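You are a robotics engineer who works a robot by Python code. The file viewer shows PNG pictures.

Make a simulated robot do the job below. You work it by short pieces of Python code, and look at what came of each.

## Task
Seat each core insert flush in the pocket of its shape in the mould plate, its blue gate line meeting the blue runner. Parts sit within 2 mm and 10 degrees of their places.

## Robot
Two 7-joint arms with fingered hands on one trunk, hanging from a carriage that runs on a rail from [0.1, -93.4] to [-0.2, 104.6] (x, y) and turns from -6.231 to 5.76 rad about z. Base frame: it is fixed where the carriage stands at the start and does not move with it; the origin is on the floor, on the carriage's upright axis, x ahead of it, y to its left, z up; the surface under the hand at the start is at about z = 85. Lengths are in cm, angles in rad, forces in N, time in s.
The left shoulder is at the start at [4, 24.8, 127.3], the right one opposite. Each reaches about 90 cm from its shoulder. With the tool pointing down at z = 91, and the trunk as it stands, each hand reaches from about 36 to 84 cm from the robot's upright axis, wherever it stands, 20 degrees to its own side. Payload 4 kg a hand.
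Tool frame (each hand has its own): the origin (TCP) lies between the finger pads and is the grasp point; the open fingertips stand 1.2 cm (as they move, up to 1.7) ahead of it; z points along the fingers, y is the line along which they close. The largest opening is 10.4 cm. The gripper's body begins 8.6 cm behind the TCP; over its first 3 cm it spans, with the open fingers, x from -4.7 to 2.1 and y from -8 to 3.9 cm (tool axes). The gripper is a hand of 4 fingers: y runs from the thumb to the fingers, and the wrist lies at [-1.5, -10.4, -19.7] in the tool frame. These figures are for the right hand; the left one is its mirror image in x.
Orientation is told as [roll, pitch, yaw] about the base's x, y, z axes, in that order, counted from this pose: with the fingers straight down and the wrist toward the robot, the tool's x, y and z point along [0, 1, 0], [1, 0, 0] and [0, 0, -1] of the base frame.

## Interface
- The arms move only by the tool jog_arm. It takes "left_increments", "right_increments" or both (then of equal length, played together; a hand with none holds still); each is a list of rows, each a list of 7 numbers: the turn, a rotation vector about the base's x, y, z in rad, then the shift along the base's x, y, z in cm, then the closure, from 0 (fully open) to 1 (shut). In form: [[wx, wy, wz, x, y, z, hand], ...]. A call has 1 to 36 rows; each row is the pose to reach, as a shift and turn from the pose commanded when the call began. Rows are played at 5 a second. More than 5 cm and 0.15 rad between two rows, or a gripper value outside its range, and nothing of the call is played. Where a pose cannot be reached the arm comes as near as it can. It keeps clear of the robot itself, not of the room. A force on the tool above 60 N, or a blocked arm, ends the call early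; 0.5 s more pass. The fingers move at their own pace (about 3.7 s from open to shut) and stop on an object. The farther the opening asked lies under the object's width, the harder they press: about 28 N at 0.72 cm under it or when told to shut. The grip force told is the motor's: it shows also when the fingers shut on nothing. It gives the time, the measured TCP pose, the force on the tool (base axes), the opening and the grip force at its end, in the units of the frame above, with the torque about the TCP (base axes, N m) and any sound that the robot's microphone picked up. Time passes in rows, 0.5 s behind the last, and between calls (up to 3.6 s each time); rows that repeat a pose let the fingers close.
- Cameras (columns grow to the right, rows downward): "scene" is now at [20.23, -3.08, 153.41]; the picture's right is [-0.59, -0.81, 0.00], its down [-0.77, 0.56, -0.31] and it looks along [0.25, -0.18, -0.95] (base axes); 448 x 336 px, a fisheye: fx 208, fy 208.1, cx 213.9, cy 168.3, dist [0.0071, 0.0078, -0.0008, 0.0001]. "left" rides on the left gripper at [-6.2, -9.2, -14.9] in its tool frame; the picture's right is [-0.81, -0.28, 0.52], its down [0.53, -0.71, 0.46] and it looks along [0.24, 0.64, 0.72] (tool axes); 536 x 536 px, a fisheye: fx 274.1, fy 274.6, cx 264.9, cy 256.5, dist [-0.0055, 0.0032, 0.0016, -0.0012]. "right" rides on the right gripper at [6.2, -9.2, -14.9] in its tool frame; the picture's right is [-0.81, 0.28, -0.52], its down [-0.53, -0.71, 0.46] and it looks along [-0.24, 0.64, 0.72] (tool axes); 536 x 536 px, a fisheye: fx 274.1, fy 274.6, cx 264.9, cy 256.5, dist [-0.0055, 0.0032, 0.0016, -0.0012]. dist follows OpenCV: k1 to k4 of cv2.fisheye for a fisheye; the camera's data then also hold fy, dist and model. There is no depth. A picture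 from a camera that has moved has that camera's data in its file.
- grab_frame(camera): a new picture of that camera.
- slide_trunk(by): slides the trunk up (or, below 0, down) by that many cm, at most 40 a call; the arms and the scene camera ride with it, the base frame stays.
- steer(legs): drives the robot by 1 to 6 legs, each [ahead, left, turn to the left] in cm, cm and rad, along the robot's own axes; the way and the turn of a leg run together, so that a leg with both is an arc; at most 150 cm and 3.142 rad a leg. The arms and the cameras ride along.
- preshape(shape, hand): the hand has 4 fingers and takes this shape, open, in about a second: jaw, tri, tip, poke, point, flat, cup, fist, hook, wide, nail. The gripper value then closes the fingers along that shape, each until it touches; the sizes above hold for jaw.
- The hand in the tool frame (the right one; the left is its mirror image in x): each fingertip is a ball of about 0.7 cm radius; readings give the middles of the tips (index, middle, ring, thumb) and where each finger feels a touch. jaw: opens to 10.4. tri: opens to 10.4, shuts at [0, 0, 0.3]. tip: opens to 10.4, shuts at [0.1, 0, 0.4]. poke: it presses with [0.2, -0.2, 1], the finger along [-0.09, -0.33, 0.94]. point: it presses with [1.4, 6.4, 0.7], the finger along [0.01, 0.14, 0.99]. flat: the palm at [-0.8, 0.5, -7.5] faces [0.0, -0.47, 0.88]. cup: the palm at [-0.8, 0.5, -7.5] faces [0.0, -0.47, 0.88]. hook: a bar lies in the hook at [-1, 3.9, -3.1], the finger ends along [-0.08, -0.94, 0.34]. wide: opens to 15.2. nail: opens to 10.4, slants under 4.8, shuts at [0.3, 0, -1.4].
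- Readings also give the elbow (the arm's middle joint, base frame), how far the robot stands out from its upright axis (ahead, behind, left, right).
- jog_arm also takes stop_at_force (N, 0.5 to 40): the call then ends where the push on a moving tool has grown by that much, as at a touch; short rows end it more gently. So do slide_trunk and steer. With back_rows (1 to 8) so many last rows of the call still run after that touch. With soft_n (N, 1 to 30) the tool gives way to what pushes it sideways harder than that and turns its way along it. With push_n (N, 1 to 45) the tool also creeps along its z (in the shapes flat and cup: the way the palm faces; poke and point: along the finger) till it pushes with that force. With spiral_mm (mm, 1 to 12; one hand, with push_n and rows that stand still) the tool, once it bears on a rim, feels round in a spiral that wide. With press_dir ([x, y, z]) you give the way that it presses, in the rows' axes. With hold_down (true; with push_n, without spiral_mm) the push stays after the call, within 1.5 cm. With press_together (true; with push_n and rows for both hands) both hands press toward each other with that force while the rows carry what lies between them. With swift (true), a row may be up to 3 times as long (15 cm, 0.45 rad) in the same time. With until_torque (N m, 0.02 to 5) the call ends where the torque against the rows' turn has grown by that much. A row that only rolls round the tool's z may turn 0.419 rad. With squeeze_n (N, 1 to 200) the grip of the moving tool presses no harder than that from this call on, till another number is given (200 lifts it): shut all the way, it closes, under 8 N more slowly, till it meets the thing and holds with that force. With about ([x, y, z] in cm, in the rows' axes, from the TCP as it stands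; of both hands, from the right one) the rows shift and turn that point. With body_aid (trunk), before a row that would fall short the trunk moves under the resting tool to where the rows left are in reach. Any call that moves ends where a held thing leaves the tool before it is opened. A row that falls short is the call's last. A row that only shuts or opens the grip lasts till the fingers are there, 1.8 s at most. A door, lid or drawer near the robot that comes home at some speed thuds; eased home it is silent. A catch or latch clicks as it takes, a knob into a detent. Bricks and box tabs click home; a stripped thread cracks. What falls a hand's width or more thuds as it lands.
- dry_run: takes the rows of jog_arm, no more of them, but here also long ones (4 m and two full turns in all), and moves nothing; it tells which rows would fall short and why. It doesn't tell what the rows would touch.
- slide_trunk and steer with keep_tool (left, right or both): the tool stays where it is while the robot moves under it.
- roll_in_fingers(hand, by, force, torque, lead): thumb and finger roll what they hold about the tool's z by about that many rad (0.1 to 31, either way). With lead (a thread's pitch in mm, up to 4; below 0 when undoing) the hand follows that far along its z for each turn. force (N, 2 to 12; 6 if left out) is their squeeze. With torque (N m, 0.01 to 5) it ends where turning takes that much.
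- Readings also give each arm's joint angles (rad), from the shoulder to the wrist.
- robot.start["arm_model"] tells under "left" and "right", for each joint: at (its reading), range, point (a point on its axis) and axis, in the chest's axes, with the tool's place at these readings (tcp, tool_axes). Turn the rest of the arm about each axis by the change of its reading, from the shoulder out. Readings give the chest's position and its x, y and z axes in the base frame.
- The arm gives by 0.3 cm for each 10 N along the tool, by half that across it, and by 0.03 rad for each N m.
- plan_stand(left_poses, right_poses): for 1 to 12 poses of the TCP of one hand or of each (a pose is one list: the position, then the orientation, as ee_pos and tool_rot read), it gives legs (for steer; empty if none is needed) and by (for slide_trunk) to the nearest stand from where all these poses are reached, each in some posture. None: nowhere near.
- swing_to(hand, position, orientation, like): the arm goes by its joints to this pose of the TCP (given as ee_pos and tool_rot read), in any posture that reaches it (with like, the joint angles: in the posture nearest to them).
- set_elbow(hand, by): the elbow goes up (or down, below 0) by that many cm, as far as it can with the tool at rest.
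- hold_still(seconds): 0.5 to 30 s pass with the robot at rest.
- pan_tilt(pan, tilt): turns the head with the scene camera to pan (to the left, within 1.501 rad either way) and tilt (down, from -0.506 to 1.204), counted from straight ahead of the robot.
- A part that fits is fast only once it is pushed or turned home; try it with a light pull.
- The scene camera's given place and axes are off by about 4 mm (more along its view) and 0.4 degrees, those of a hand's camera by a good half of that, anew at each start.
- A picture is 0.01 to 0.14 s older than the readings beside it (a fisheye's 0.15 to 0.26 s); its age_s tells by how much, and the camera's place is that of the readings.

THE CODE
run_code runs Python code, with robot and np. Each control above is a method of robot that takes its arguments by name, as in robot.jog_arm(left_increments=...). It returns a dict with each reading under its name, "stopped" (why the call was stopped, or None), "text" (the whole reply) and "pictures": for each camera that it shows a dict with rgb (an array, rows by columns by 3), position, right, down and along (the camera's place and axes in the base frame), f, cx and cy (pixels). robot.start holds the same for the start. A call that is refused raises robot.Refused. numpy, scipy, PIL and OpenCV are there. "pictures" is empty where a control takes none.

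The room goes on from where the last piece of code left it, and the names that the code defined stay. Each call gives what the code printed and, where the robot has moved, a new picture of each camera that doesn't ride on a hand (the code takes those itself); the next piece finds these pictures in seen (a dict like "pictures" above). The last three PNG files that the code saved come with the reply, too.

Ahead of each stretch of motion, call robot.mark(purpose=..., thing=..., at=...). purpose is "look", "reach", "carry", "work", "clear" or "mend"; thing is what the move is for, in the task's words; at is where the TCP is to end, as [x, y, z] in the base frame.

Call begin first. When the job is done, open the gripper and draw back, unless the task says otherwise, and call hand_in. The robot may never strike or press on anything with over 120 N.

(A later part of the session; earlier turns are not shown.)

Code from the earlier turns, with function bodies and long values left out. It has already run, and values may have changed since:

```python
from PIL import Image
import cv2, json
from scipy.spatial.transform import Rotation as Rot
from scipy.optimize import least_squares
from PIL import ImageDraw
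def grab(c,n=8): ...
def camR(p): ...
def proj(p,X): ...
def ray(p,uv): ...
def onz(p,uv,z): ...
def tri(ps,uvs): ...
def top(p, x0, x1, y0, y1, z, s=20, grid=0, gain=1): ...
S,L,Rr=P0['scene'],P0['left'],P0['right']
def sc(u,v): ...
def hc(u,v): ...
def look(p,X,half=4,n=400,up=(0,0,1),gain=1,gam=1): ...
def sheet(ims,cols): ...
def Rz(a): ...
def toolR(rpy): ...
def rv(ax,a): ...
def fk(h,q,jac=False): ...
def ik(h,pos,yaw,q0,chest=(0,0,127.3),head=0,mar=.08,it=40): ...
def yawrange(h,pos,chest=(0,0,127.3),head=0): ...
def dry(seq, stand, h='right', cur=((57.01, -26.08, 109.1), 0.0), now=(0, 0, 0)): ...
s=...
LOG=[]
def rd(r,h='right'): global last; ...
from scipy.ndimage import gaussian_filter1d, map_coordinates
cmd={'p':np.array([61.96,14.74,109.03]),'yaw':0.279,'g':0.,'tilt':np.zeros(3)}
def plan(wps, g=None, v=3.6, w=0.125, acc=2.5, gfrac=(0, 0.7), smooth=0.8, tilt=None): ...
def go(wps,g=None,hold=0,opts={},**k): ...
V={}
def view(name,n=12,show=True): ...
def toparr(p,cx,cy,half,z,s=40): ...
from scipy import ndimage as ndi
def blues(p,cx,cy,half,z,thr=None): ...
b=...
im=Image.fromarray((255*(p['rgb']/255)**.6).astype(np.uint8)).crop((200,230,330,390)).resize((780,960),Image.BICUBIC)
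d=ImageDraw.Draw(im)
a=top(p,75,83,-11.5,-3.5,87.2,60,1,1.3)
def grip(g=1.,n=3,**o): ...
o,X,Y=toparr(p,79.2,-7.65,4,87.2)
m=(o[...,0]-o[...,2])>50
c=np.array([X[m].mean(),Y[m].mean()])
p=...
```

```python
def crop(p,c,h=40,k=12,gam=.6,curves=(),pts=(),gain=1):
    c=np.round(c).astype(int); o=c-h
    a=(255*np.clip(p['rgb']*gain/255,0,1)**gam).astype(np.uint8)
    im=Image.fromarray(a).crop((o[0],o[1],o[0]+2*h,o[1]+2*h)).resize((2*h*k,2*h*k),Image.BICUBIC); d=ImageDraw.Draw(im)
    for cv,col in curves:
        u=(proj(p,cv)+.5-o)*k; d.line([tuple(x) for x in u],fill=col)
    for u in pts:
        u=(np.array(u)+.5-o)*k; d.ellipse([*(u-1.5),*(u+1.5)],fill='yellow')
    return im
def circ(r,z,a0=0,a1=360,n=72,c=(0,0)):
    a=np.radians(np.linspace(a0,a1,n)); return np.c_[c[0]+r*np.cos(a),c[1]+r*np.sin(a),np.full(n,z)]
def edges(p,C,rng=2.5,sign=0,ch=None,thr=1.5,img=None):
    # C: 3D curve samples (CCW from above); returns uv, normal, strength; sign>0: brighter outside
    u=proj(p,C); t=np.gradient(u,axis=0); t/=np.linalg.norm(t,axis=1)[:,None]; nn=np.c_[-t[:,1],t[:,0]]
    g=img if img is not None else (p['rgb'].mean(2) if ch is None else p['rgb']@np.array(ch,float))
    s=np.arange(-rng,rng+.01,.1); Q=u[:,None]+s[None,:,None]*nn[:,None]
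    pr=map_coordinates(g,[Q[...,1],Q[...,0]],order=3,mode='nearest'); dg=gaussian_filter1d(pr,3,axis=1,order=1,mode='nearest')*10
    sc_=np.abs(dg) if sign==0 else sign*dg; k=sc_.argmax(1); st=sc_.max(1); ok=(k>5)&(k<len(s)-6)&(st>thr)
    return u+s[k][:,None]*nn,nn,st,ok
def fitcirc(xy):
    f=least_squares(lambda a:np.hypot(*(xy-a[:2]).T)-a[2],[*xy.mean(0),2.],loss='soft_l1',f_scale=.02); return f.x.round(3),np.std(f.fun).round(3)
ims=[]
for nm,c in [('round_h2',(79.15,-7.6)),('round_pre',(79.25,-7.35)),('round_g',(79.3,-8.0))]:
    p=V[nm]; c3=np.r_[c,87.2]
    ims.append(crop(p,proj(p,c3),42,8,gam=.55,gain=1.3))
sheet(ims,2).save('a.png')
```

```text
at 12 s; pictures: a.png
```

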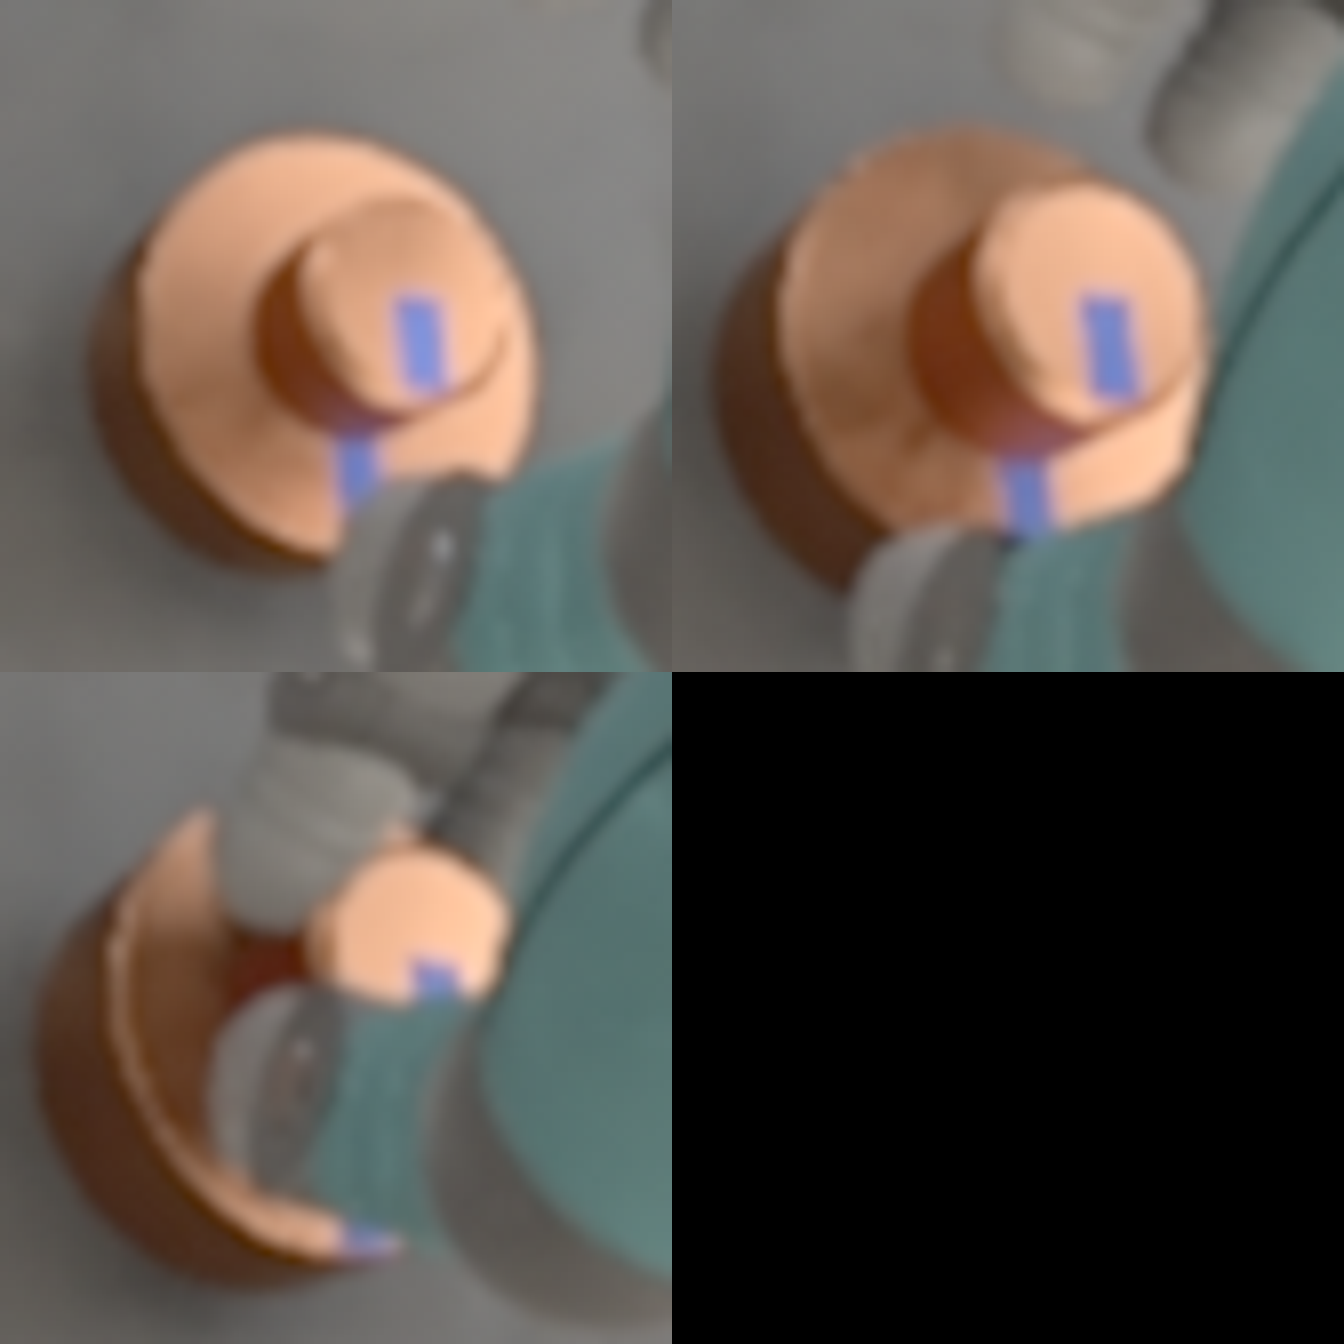

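```python
def pose(a,C): return (Rot.from_rotvec([a[3],a[4],0])*Rot.from_rotvec([0,0,a[5]])).apply(C)+a[:3]
def fitmodel(p,build,a0,sig,iters=(3,2,1.5,1.5),pts=(),sd=.3):
    # build(a)-> list of (3D curve, sign, channel); priors sig on a
    a0=np.array(a0,float); a=a0.copy(); sig=np.array(sig,float)
    for rng in iters:
        E=[edges(p,C,rng+.6,sg,ch) for C,sg,ch in build(a)]
        def res(b):
            r=[(((proj(p,C)-u)*nn).sum(1))[ok]/sd for (C,_,_),(u,nn,st,ok) in zip(build(b),E)]
            r+=[(proj(p,pose(b,np.array(X,float)))-u)/sd*2 for X,u in pts]
            r=np.concatenate(r); r=np.sign(r)*np.sqrt(2*np.log1p(r*r/2))
            return np.r_[r,(b-a0)/sig]
        f=least_squares(res,a,x_scale=np.minimum(sig,.1)); a=f.x
    cov=np.linalg.inv(f.jac.T@f.jac)
    return a,np.sqrt(np.diag(cov)),np.vstack([u[ok] for u,nn,st,ok in E]),np.std(f.fun)*sd
RB=(1,0,-1)
def mk(arcs):
    def build(a):
        R,Rb,hb,Rk,hk=a[6:11]; d={'top':(R,0),'bot':(Rb,-hb),'kt':(Rk,hk),'kb':(Rk,0)}
        return [(pose(a,circ(*d[k],a0,a1,max(4,int(abs(a1-a0)*d[k][0]/10)))),sg,ch) for k,a0,a1,sg,ch in arcs]
    return build
ims=[]
for nm,c,arcs in [('round_h2',(79.15,-7.6),[('top',-95,190,-1,None),('bot',90,200,1,None),('kb',80,180,1,None),('kt',95,185,-1,None)]),
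                  ('round_pre',(79.25,-7.35),[('top',0,165,-1,RB),('bot',85,165,1,None),('kb',70,180,1,None),('kt',-50,185,-1,None)])]:
    p=V[nm]; b=mk(arcs); a,s,U,e=fitmodel(p,b,[*c,87.15,0,0,0,2.2,2.15,1.8,1.1,1.5],[1,1,.001,.001,.001,.001,.3,.3,.5,.3,.5]); print(nm,a.round(3),s.round(3),e)
    ims.append(crop(p,proj(p,a[:3]),42,8,gam=.55,gain=1.3,curves=[(C,'red') for C,_,_ in b(a)],pts=U))
dimR=a[6:].copy()
p=V['round_g']; b=mk([('top',85,200,-1,None),('top',50,70,-1,RB),('bot',85,215,1,None),('kt',-30,100,-1,RB)])
a,s,U,e=fitmodel(p,b,[79.3,-7.95,87.2,0,.1,0,*dimR],[1,1,.3,.3,.3,.001,*[.001]*5],iters=(4,3,2,1.5,1.5)); print(a.round(3),s.round(3),e)
ims.append(crop(p,proj(p,a[:3]),42,8,gam=.55,gain=1.3,curves=[(C,'red') for C,_,_ in b(a)],pts=U))
sheet(ims,2).save('a.png')
```

```text
Traceback (most recent call last):
  File "code14", line 25, in <module>
    p=V[nm]; b=mk(arcs); a,s,U,e=fitmodel(p,b,[*c,87.15,0,0,0,2.2,2.15,1.8,1.1,1.5],[1,1,.001,.001,.001,.001,.3,.3,.5,.3,.5]); print(nm,a.round(3),s.round(3),e)
                                 ~~~~~~~~^^^^^^^^^^^^^^^^^^^^^^^^^^^^^^^^^^^^^^^^^^^^^^^^^^^^^^^^^^^^^^^^^^^^^^^^^^^^^^^^^^^^
  File "code14", line 13, in fitmodel
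    f=least_squares(res,a,x_scale=np.minimum(sig,.1)); a=f.x
  File "code14", line 9, in res
    r=[(((proj(p,C)-u)*nn).sum(1))[ok]/sd for (C,_,_),(u,nn,st,ok) in zip(build(b),E)]
          ~~~~~~~~~^~
ValueError: operands could not be broadcast together with shapes (9,2) (11,2)
at 12 s; pictures: none, as the robot has not moved
```

```python
def mk(arcs):
    def build(a):
        R,Rb,hb,Rk,hk=a[6:11]; d={'top':(R,0),'bot':(Rb,-hb),'kt':(Rk,hk),'kb':(Rk,0)}
        return [(pose(a,circ(*d[k],a0,a1,max(4,int(abs(a1-a0)/(9 if k[0]=='k' else 5))))),sg,ch) for k,a0,a1,sg,ch in arcs]
    return build
ims=[]
for nm,c,arcs in [('round_h2',(79.15,-7.6),[('top',-95,190,-1,None),('bot',90,200,1,None),('kb',80,180,1,None),('kt',95,185,-1,None)]),
                  ('round_pre',(79.25,-7.35),[('top',0,165,-1,RB),('bot',85,165,1,None),('kb',70,180,1,None),('kt',-50,185,-1,None)])]:
    p=V[nm]; b=mk(arcs); a,s,U,e=fitmodel(p,b,[*c,87.15,0,0,0,2.2,2.15,1.8,1.1,1.5],[1,1,.001,.001,.001,.001,.3,.3,.5,.3,.5]); print(nm,a.round(3),s.round(3),e)
    ims.append(crop(p,proj(p,a[:3]),42,8,gam=.55,gain=1.3,curves=[(C,'red') for C,_,_ in b(a)],pts=U))
dimR=a[6:].copy()
p=V['round_g']; b=mk([('top',85,200,-1,None),('top',50,70,-1,RB),('bot',85,215,1,None),('kt',-30,100,-1,RB)])
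a,s,U,e=fitmodel(p,b,[79.3,-7.95,87.2,0,.1,0,*dimR],[1,1,.3,.3,.3,.001,*[.001]*5],iters=(4,3,2,1.5,1.5)); print(a.round(3),s.round(3),e)
ims.append(crop(p,proj(p,a[:3]),42,8,gam=.55,gain=1.3,curves=[(C,'red') for C,_,_ in b(a)],pts=U))
sheet(ims,2).save('a.png')
```

```text
round_h2 [79.173 -7.636 87.15   0.    -0.    -0.     2.208  2.167  1.79   1.039
  1.329] [0.005 0.005 0.001 0.001 0.001 0.001 0.004 0.028 0.081 0.01  0.028] 0.15892252539687232
round_pre [79.141 -7.429 87.15  -0.     0.     0.     2.185  2.172  1.746  1.072
  1.443] [0.006 0.01  0.001 0.001 0.001 0.001 0.009 0.029 0.066 0.008 0.014] 0.2613748100586637
[ 7.8975e+01 -7.8690e+00  8.7629e+01 -3.0000e-03 -1.1000e-02  0.0000e+00
  2.1850e+00  2.1720e+00  1.7460e+00  1.0720e+00  1.4430e+00] [0.021 0.013 0.043 0.005 0.006 0.001 0.001 0.001 0.001 0.001 0.001] 0.24116724822235772
at 12 s; pictures: a.png
```

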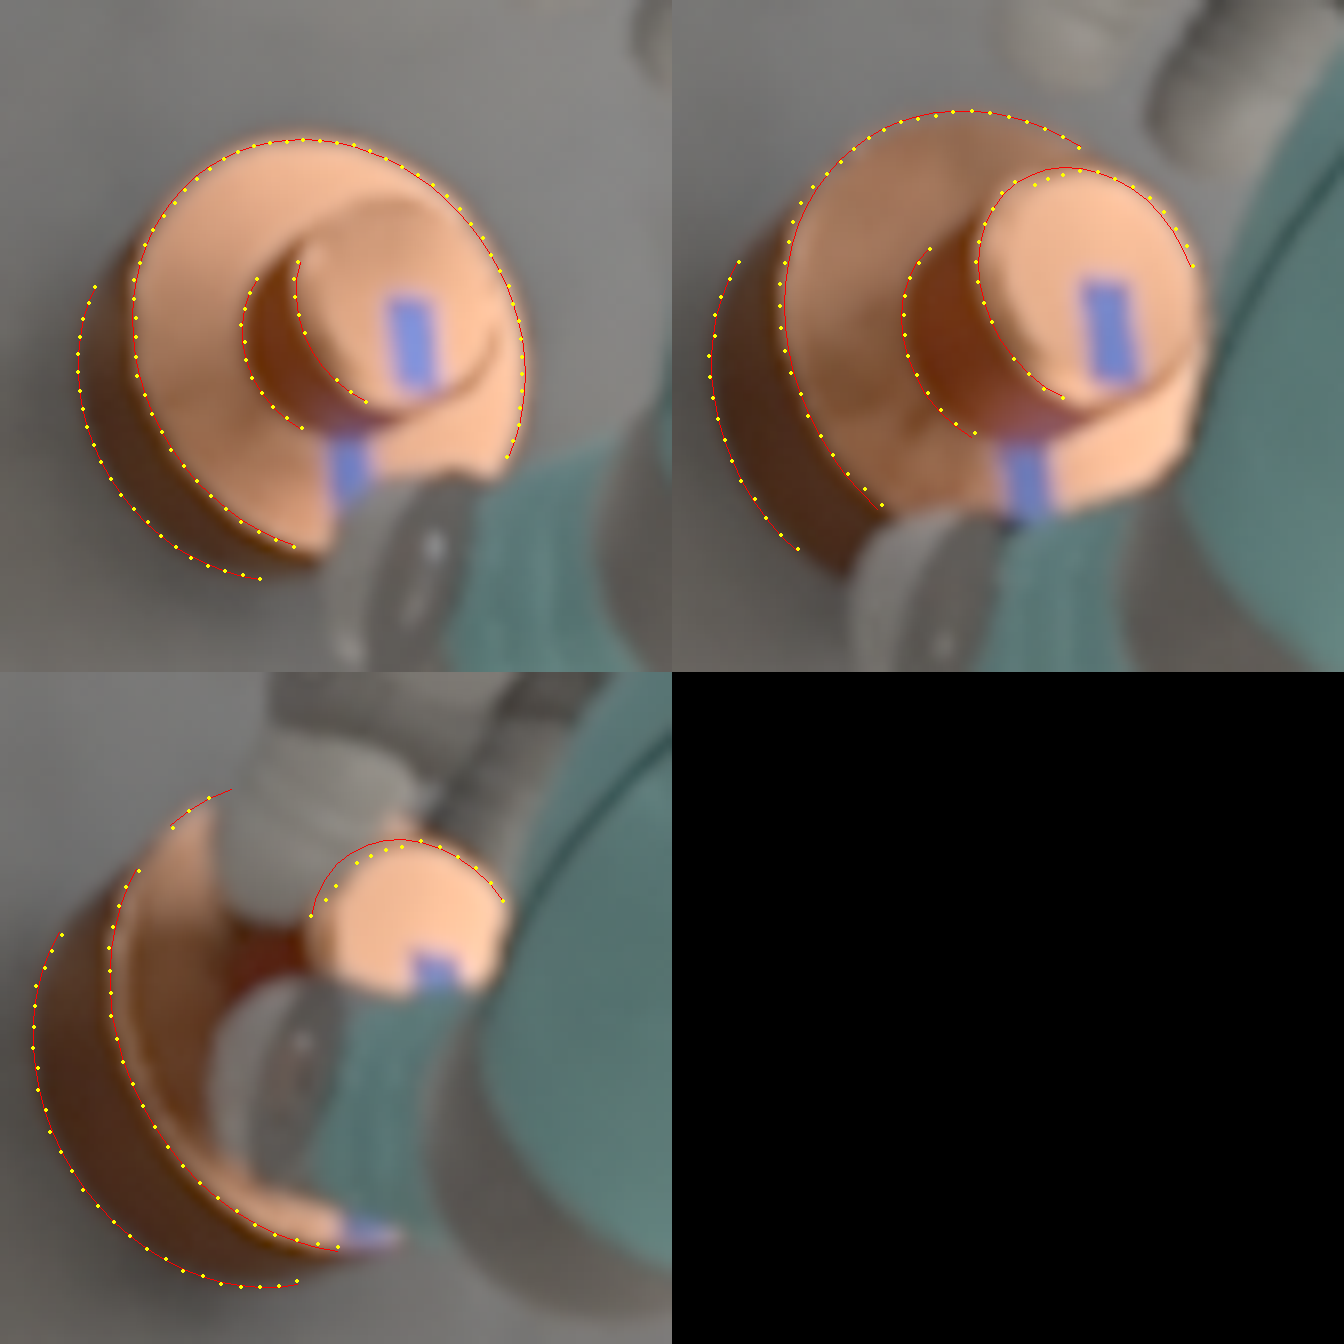

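```python
p=V['round_g']; print(blues(p,77.35,-9,.7,87.2,thr=0), blues(p,79.3,-8.1,.7,88.7,thr=20))
robot.mark(purpose='carry',thing='round core insert',at=[49.7,-.6,90.6])
go([(78.8,-7.7,93,0),(72,-6,96,13),(49.65,-.6,95,60)])
p=view('round_o')
top(p,28,58,-16,6,89.2,40,2,1.2).save('a.png')
```

```text
[(array([77.7311463 , -9.00226244, 87.2       ]), np.float64(86.9582838480241), array([0.67820812, 1.28505478]))] [(array([79.05259434, -8.22004717, 88.7       ]), np.float64(11.789047581499204), array([0.31039976, 0.41600698]))]
STOPPED stopped in row 9 (right hand): the held thing left the tool; the commanded pose is now the measured one
rows 13 cmd [60.84 -3.48 95.54] 0.632
time: 13.8
right_ee_pos: [60.84, -3.48, 95.54]
right_tool_rot: [-0.001, -0.001, 0.632]
right_wrist_force: [-1.1, -0.2, -0.6]
right_moment: [-0.03, -0.01, -0.02]
right_grip_width: 0.0
right_grip_force: 0.1
right_shape: tri
right_fingertips: [[0.91, 0.33, 0.3], [-0.88, 0.91, 0.24], [-2.54, -0.66, -5.68], [0.02, 0.18, -0.07]]
right_joint angles: [-0.009, 1.011, 0.066, 1.841, 1.14, -1.119, -0.169]
right_elbow: [21.13, -24.59, 110.11]
right joints allow a turn about the tool's z of: [1.745, -2.967]
robot x, y, heading: [-0.09, 24.06, 0.281]
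chest position: [0.03, 23.85, 127.27]
stopped in row 9 (right hand): the held thing left the tool; the commanded pose is now the measured one
at 14 s; pictures: scene, r.png, a.png
```

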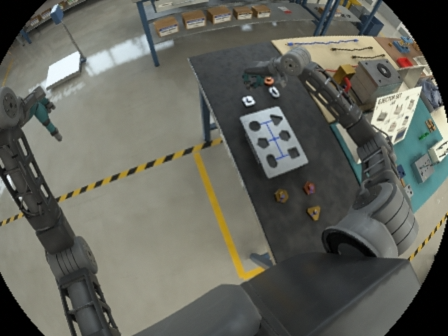

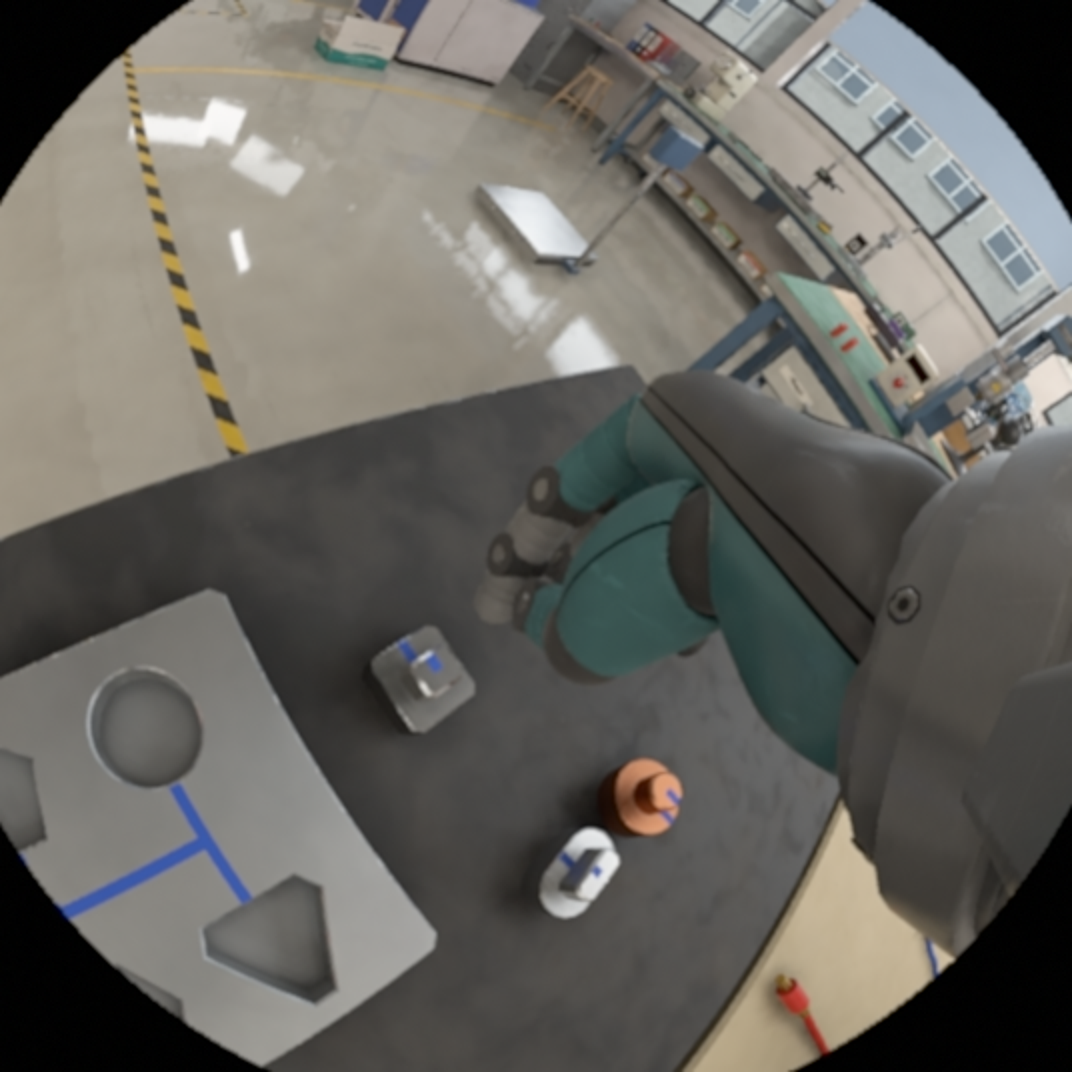

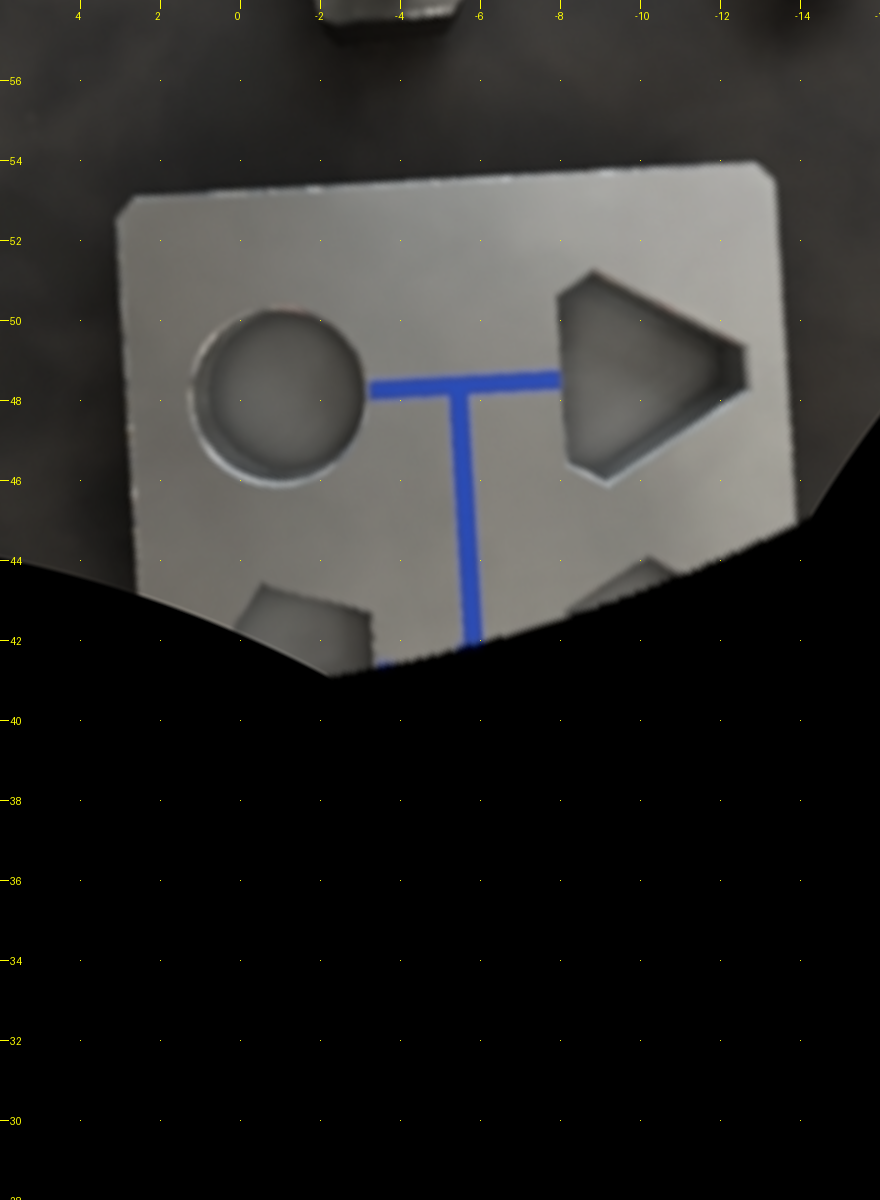

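```python
r=robot.grab_frame(camera='right'); print(r['text'])
p=view('drop',show=False); print(p['position'],V['round_o']['position'])
top(p,40,80,-24,6,87.2,30,2,1.4).save('a.png')
top(p,40,58,-16,6,89.2,50,1,1.2).save('b.png')
```

```text
taken
[ 49.62  -3.96 110.42] [ 49.62  -3.96 110.42]
at 14 s; pictures: a.png, b.png
```

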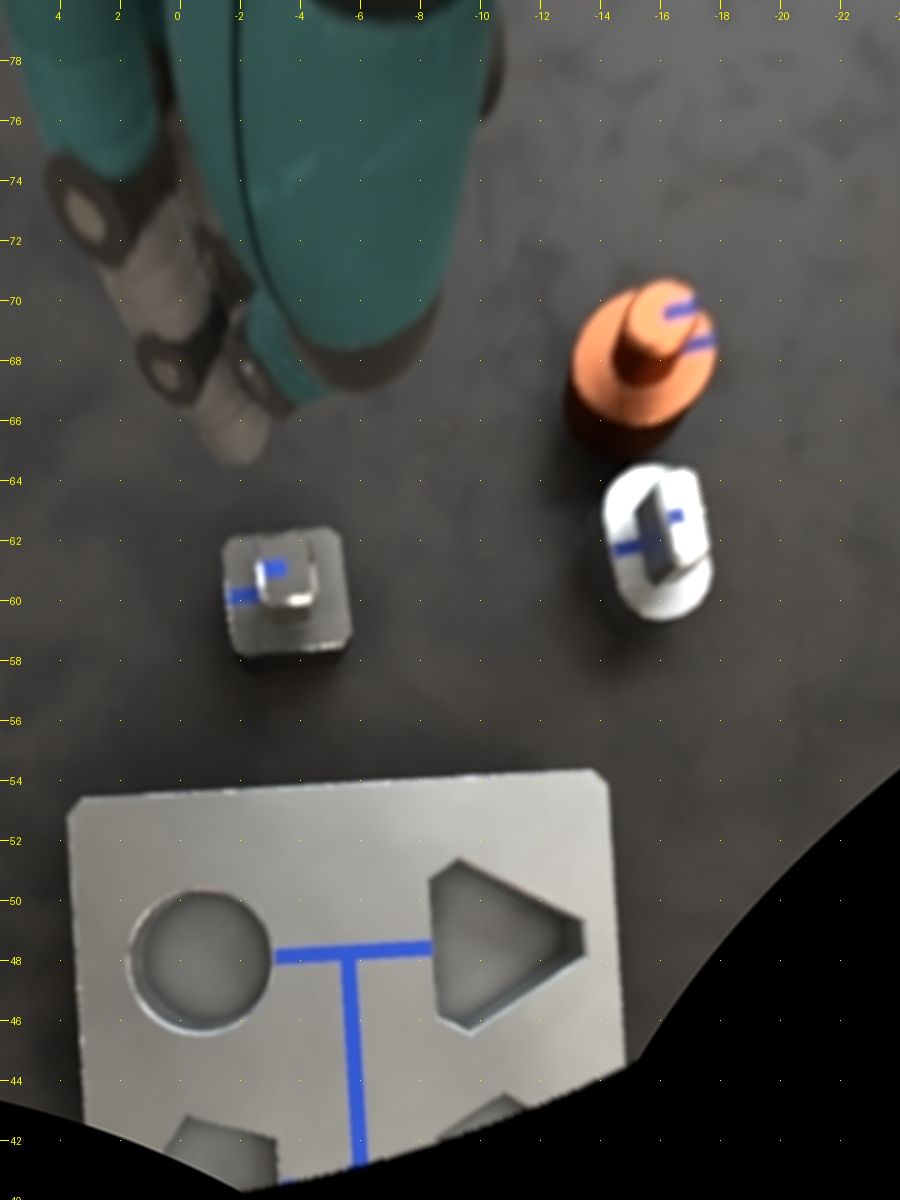

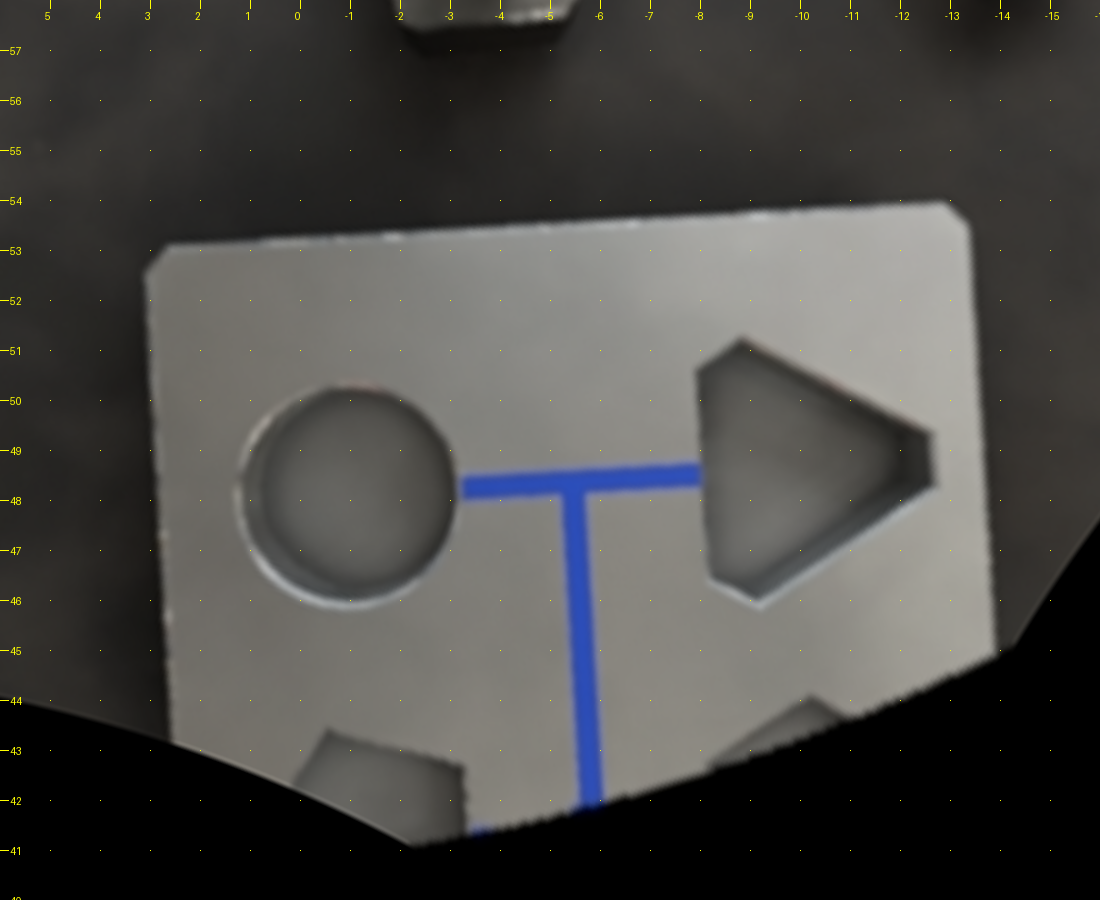

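```python
robot.mark(purpose='mend',thing='round core insert',at=[69,-16,88.6])
r=robot.preshape(shape='tip',hand='right'); rd(r); cmd['g']=0.
cmd['p']=np.array(r['right_ee_pos']); cmd['yaw']=r['right_tool_rot'][2]
p=view('drop'); S4=grab('scene',6)
sheet([top(p,40,80,-24,6,87.2,25,2,1.4),top(S4,40,80,-24,6,87.2,25,2,1.1)],2).save('a.png')
top(p,40,58,-16,6,89.2,50,1,1.2).save('b.png')
```

```text
time: 14.8
right_ee_pos: [60.89, -3.49, 95.56]
right_tool_rot: [0.001, -0.001, 0.632]
right_wrist_force: [0.3, -0.4, 0.2]
right_moment: [-0.02, 0.0, 0.02]
right_grip_width: 9.49
right_grip_force: 0.0
right_shape: tip
right_fingertips: [[0.2, 5.52, 0.39], [-0.99, -0.49, -4.5], [-2.51, -0.66, -5.46], [0.05, -5.5, 0.36]]
right_joint angles: [-0.009, 1.011, 0.066, 1.841, 1.141, -1.121, -0.171]
right_elbow: [21.13, -24.59, 110.11]
robot x, y, heading: [-0.09, 24.06, 0.281]
chest position: [0.07, 23.87, 127.27]
at 16 s; pictures: scene, r.png, a.png, b.png
```

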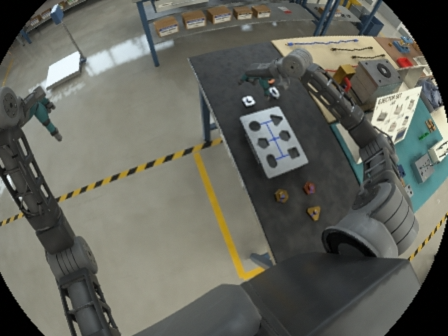

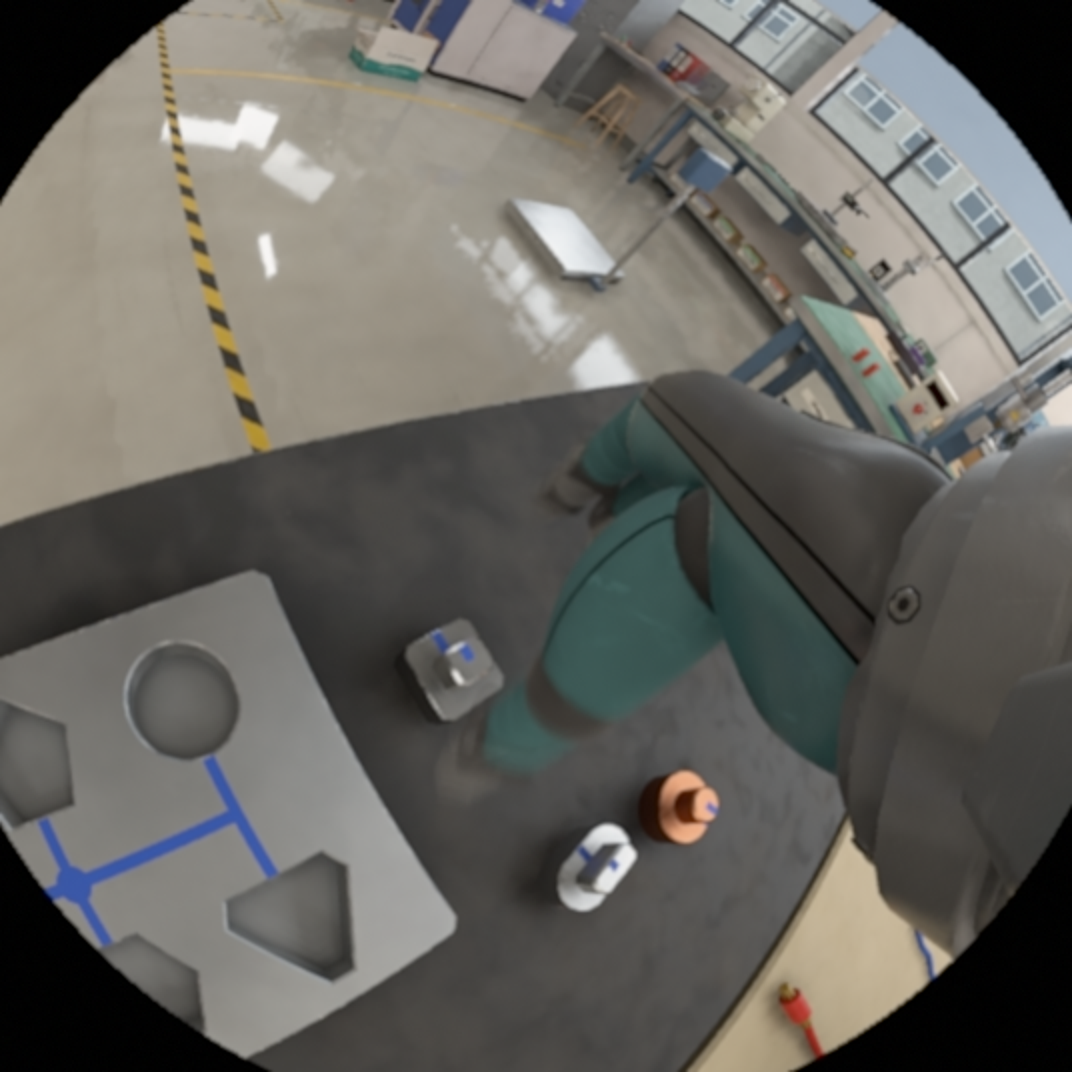

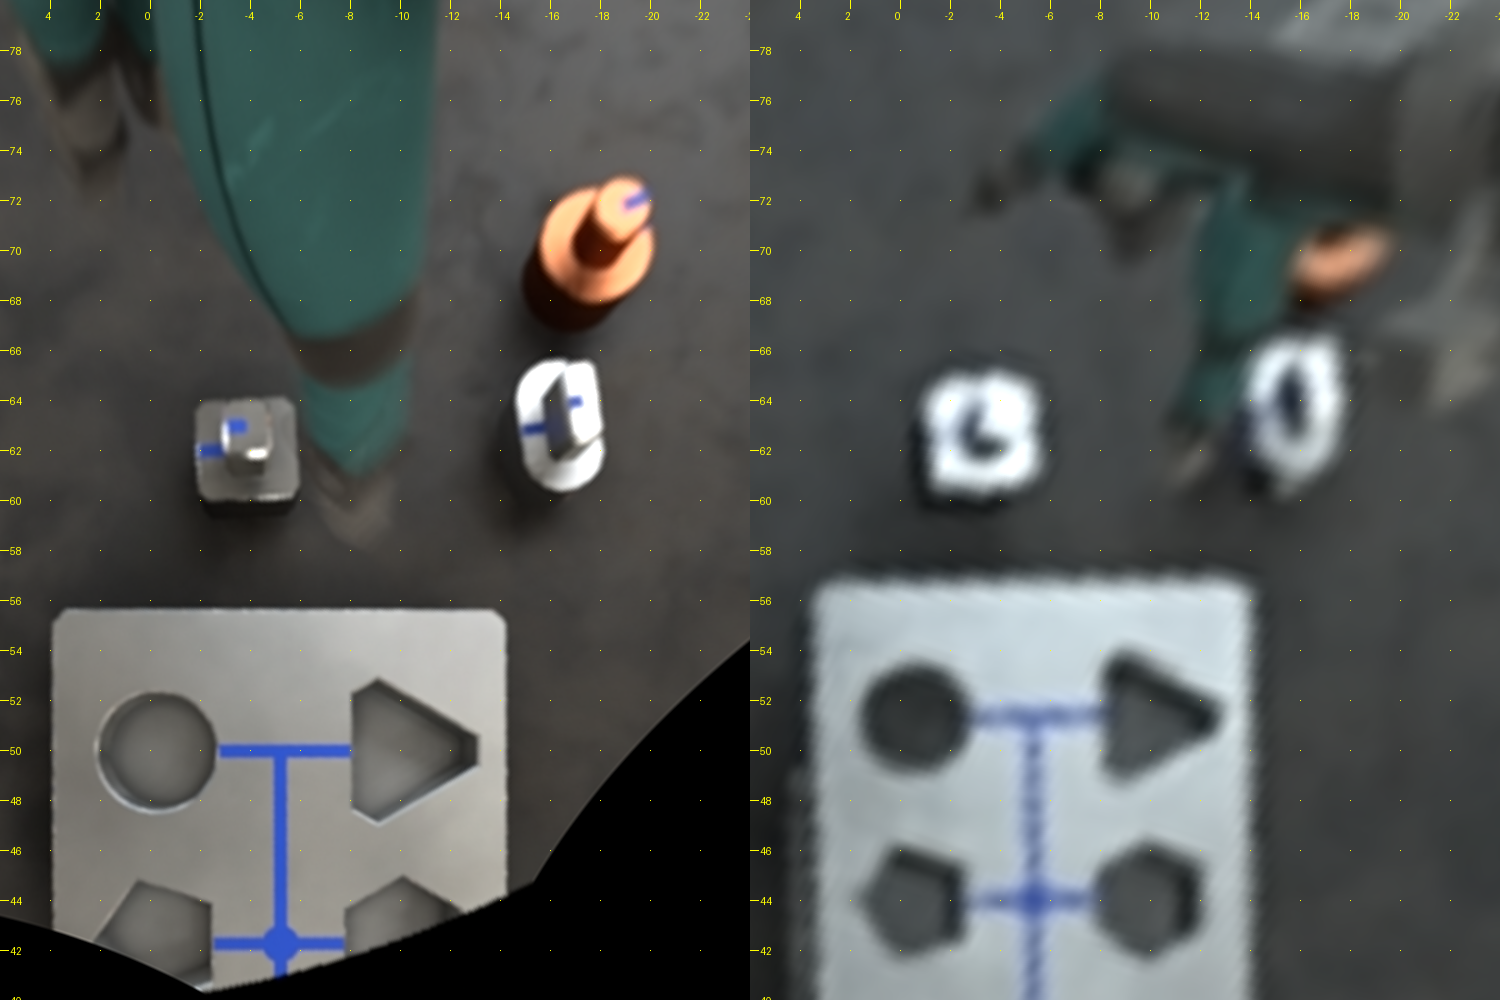

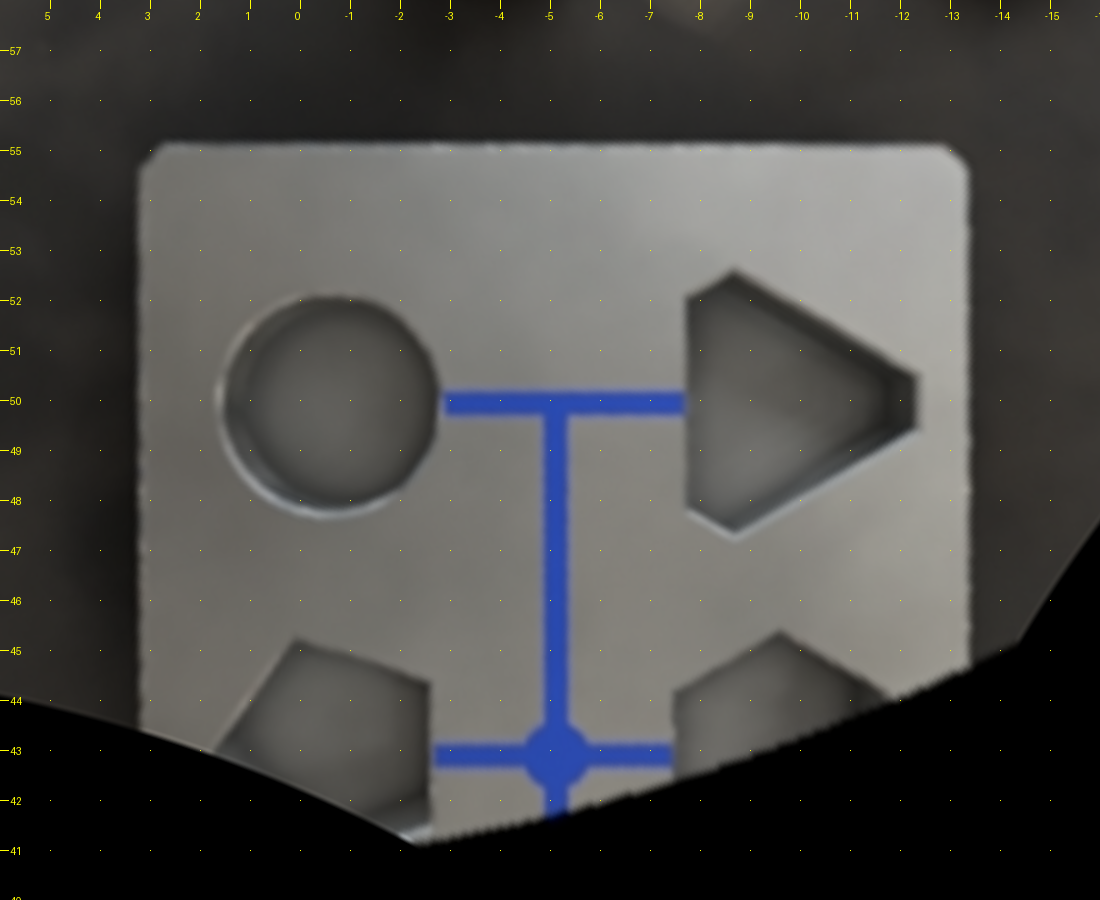

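```python
robot.mark(purpose='mend',thing='round core insert',at=[70.1,-17.8,88.5])
go([(69,-16.2,94.3,38),(70.1,-17.85,91.3,40)],g=.58,v=2.6,hold=1,gfrac=(0,.3))
p=view('round_h3')
b=mk([('top',-60,225,-1,RB),('bot',130,230,1,None),('kb',120,220,1,None),('kt',135,225,-1,None)])
a,s,U,e=fitmodel(p,b,[70.1,-17.8,87.15,0,0,0,2.2,2.17,1.77,1.07,1.4],[1,1,.001,.001,.001,.001,.1,.1,.1,.1,.1],iters=(5,3,2,1.5,1.5)); print(a.round(3),e)
crop(p,proj(p,a[:3]),50,9,gam=.55,gain=1.3,curves=[(C,'red') for C,_,_ in b(a)],pts=U).save('a.png')
print(blues(p,*a[:2],1.2,88.7,thr=0))
```

```text
rows 11 cmd [ 70.1  -17.85  91.3 ] 0.698
time: 18.8
right_ee_pos: [70.23, -17.76, 91.23]
right_tool_rot: [-0.004, -0.006, 0.699]
right_wrist_force: [-0.7, 0.0, -0.9]
right_moment: [0.01, 0.03, 0.01]
right_grip_width: 4.33
right_grip_force: 0.0
right_shape: tip
right_fingertips: [[-0.01, 2.85, 0.37], [-0.94, -0.45, -4.66], [-2.49, -0.69, -5.53], [0.0, -2.98, 0.3]]
right_joint angles: [0.415, 0.937, -0.072, 1.086, 1.346, -1.166, -0.853]
right_elbow: [27.92, -20.98, 111.03]
right joints allow a turn about the tool's z of: [2.967, -0.524]
robot x, y, heading: [-0.09, 24.06, 0.281]
chest position: [0.07, 23.87, 127.27]
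[ 70.347 -17.9    87.15   -0.      0.      0.      2.233   2.184   1.762
   1.03    1.384] 0.16626504451770027
[(array([ 70.63827997, -18.34814687,  88.7       ]), np.float64(113.03366053675775), array([0.53783757, 0.9300051 ]))]
at 19 s; pictures: scene, r.png, a.png
```

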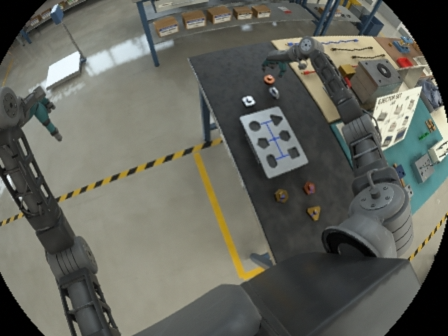

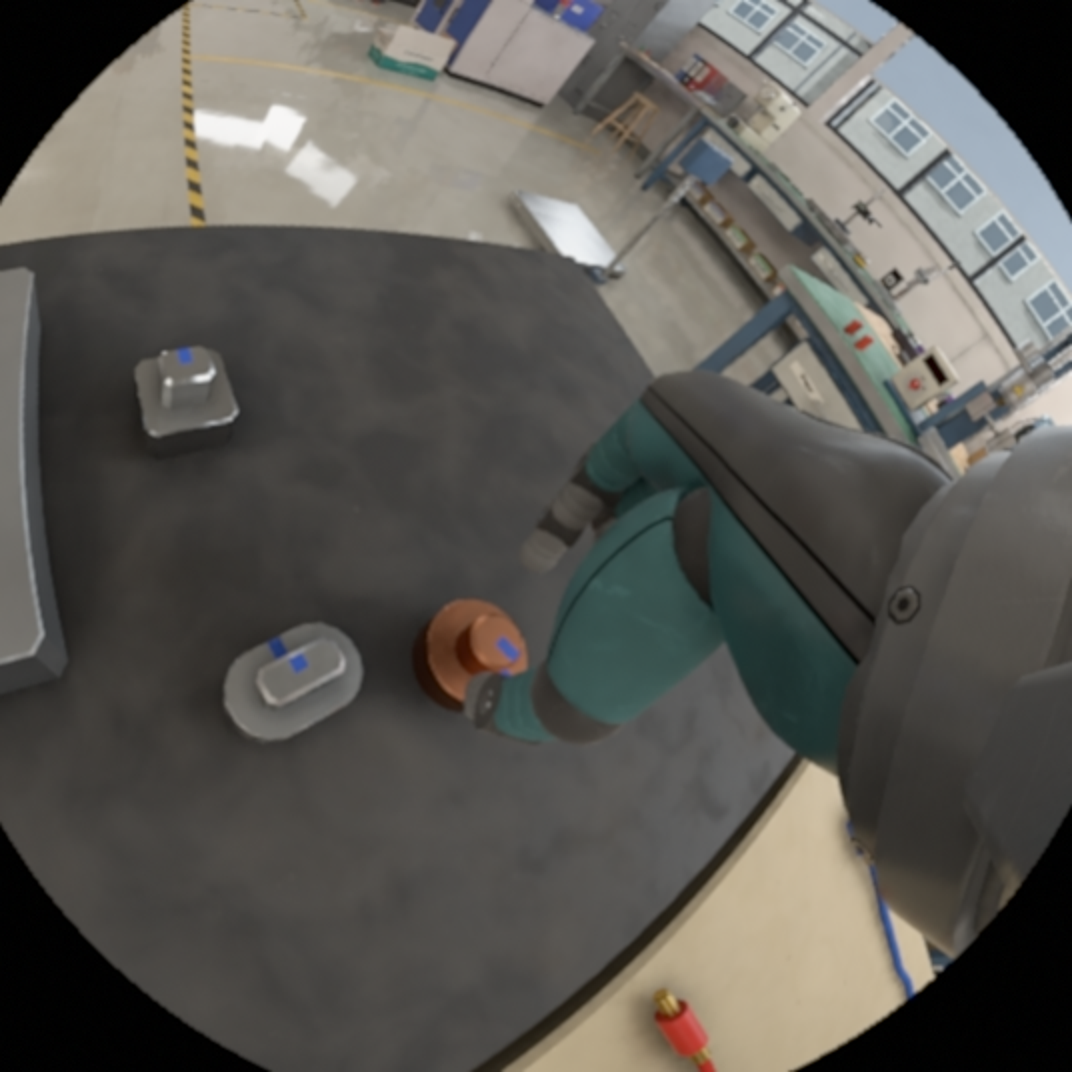

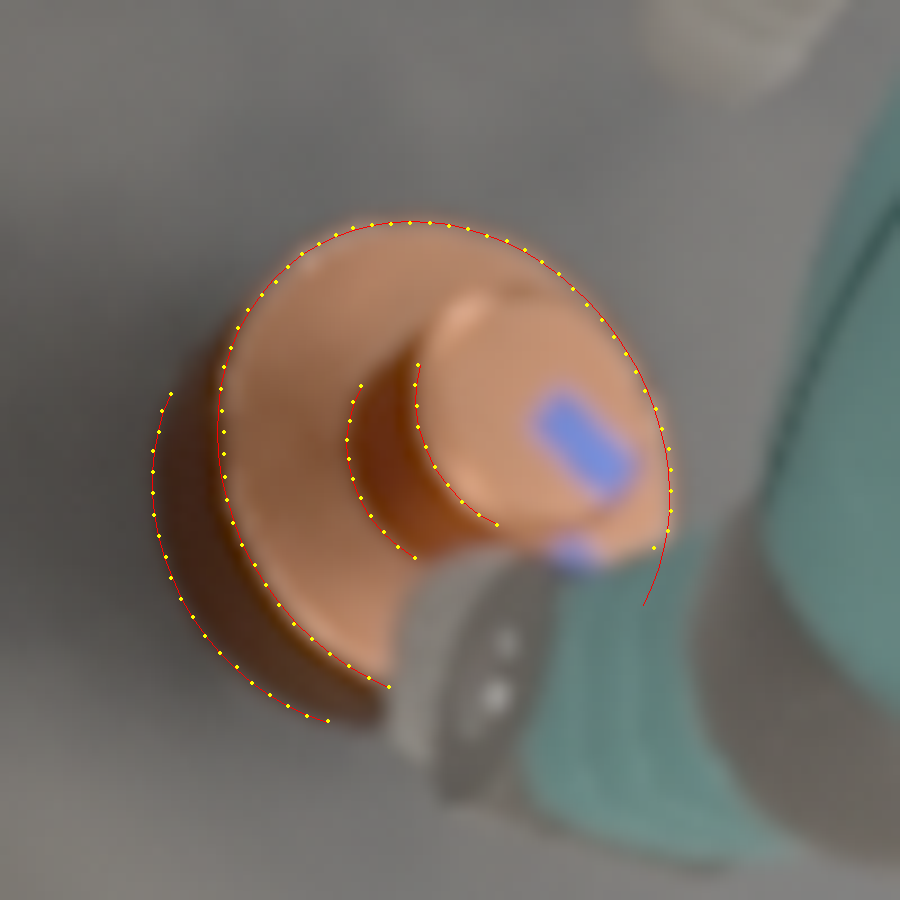

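```python
V['s0']['tcp']=np.array(robot.start['right_ee_pos']);V['s0']['rot']=np.array(robot.start['right_tool_rot'])
V['s1']['tcp']=np.array(LOG[1]['right_ee_pos']);V['s1']['rot']=np.array(LOG[1]['right_tool_rot'])
for n,p in V.items():
    R=toolR(p['rot']); print(n,(R.T@(p['position']-p['tcp'])).round(3),(camR(p)@R).round(4)[2])
for r in LOG:
    a,b=fk('right',r['right_joint angles']); Rc=np.array(r['chest axes']).T
    print((Rz(.28)@a+[.07,23.87,127.28]-r['right_ee_pos']).round(2),(Rot.from_matrix(Rz(.28)@b@toolR(r['right_tool_rot']).T).as_rotvec()).round(4))
print(last['chest axes'])
```

```text
s0 [  6.081  -9.221 -14.889] [-0.2418  0.6436  0.7262]
s1 [  6.1    -9.366 -14.954] [-0.243   0.6434  0.726 ]
round_h [  6.152  -9.315 -14.939] [-0.2444  0.6444  0.7246]
round_h2 [  6.172  -9.29  -14.838] [-0.2452  0.6432  0.7254]
round_pre [  6.311  -9.135 -14.96 ] [-0.2431  0.6441  0.7253]
round_g [  6.048  -9.34  -14.824] [-0.2444  0.644   0.725 ]
round_o [  6.226  -9.322 -14.896] [-0.2453  0.645   0.7237]
drop [  6.191  -9.369 -14.903] [-0.2453  0.6459  0.7229]
round_h3 [  6.214  -9.255 -14.891] [-0.2426  0.6446  0.725 ]
[ 0.16 -0.22 -0.  ] [-0.0021  0.0001  0.001 ]
[ 0.16 -0.23 -0.05] [-0.0018  0.0012  0.0002]
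[ 0.1   0.02 -0.07] [-0.0004  0.0006  0.0006]
[ 0.02 -0.03 -0.18] [ 0.0015  0.0039 -0.0006]
[ 0.14  0.06 -0.05] [ 0.0001  0.0019 -0.0003]
[ 0.1  -0.17 -0.  ] [ 0.001  -0.0002 -0.0005]
[ 0.1  -0.11 -0.02] [ 0.0003 -0.0007 -0.0003]
[ 0.01 -0.11 -0.05] [-0.0024 -0.0004  0.0017]
[ 0.08  0.09 -0.11] [ 0.0015 -0.0001  0.002 ]
[[0.9611, 0.276, 0.0], [-0.276, 0.9611, 0.0], [0.0, 0.0, 1.0]]
at 19 s; pictures: none, as the robot has not moved
```

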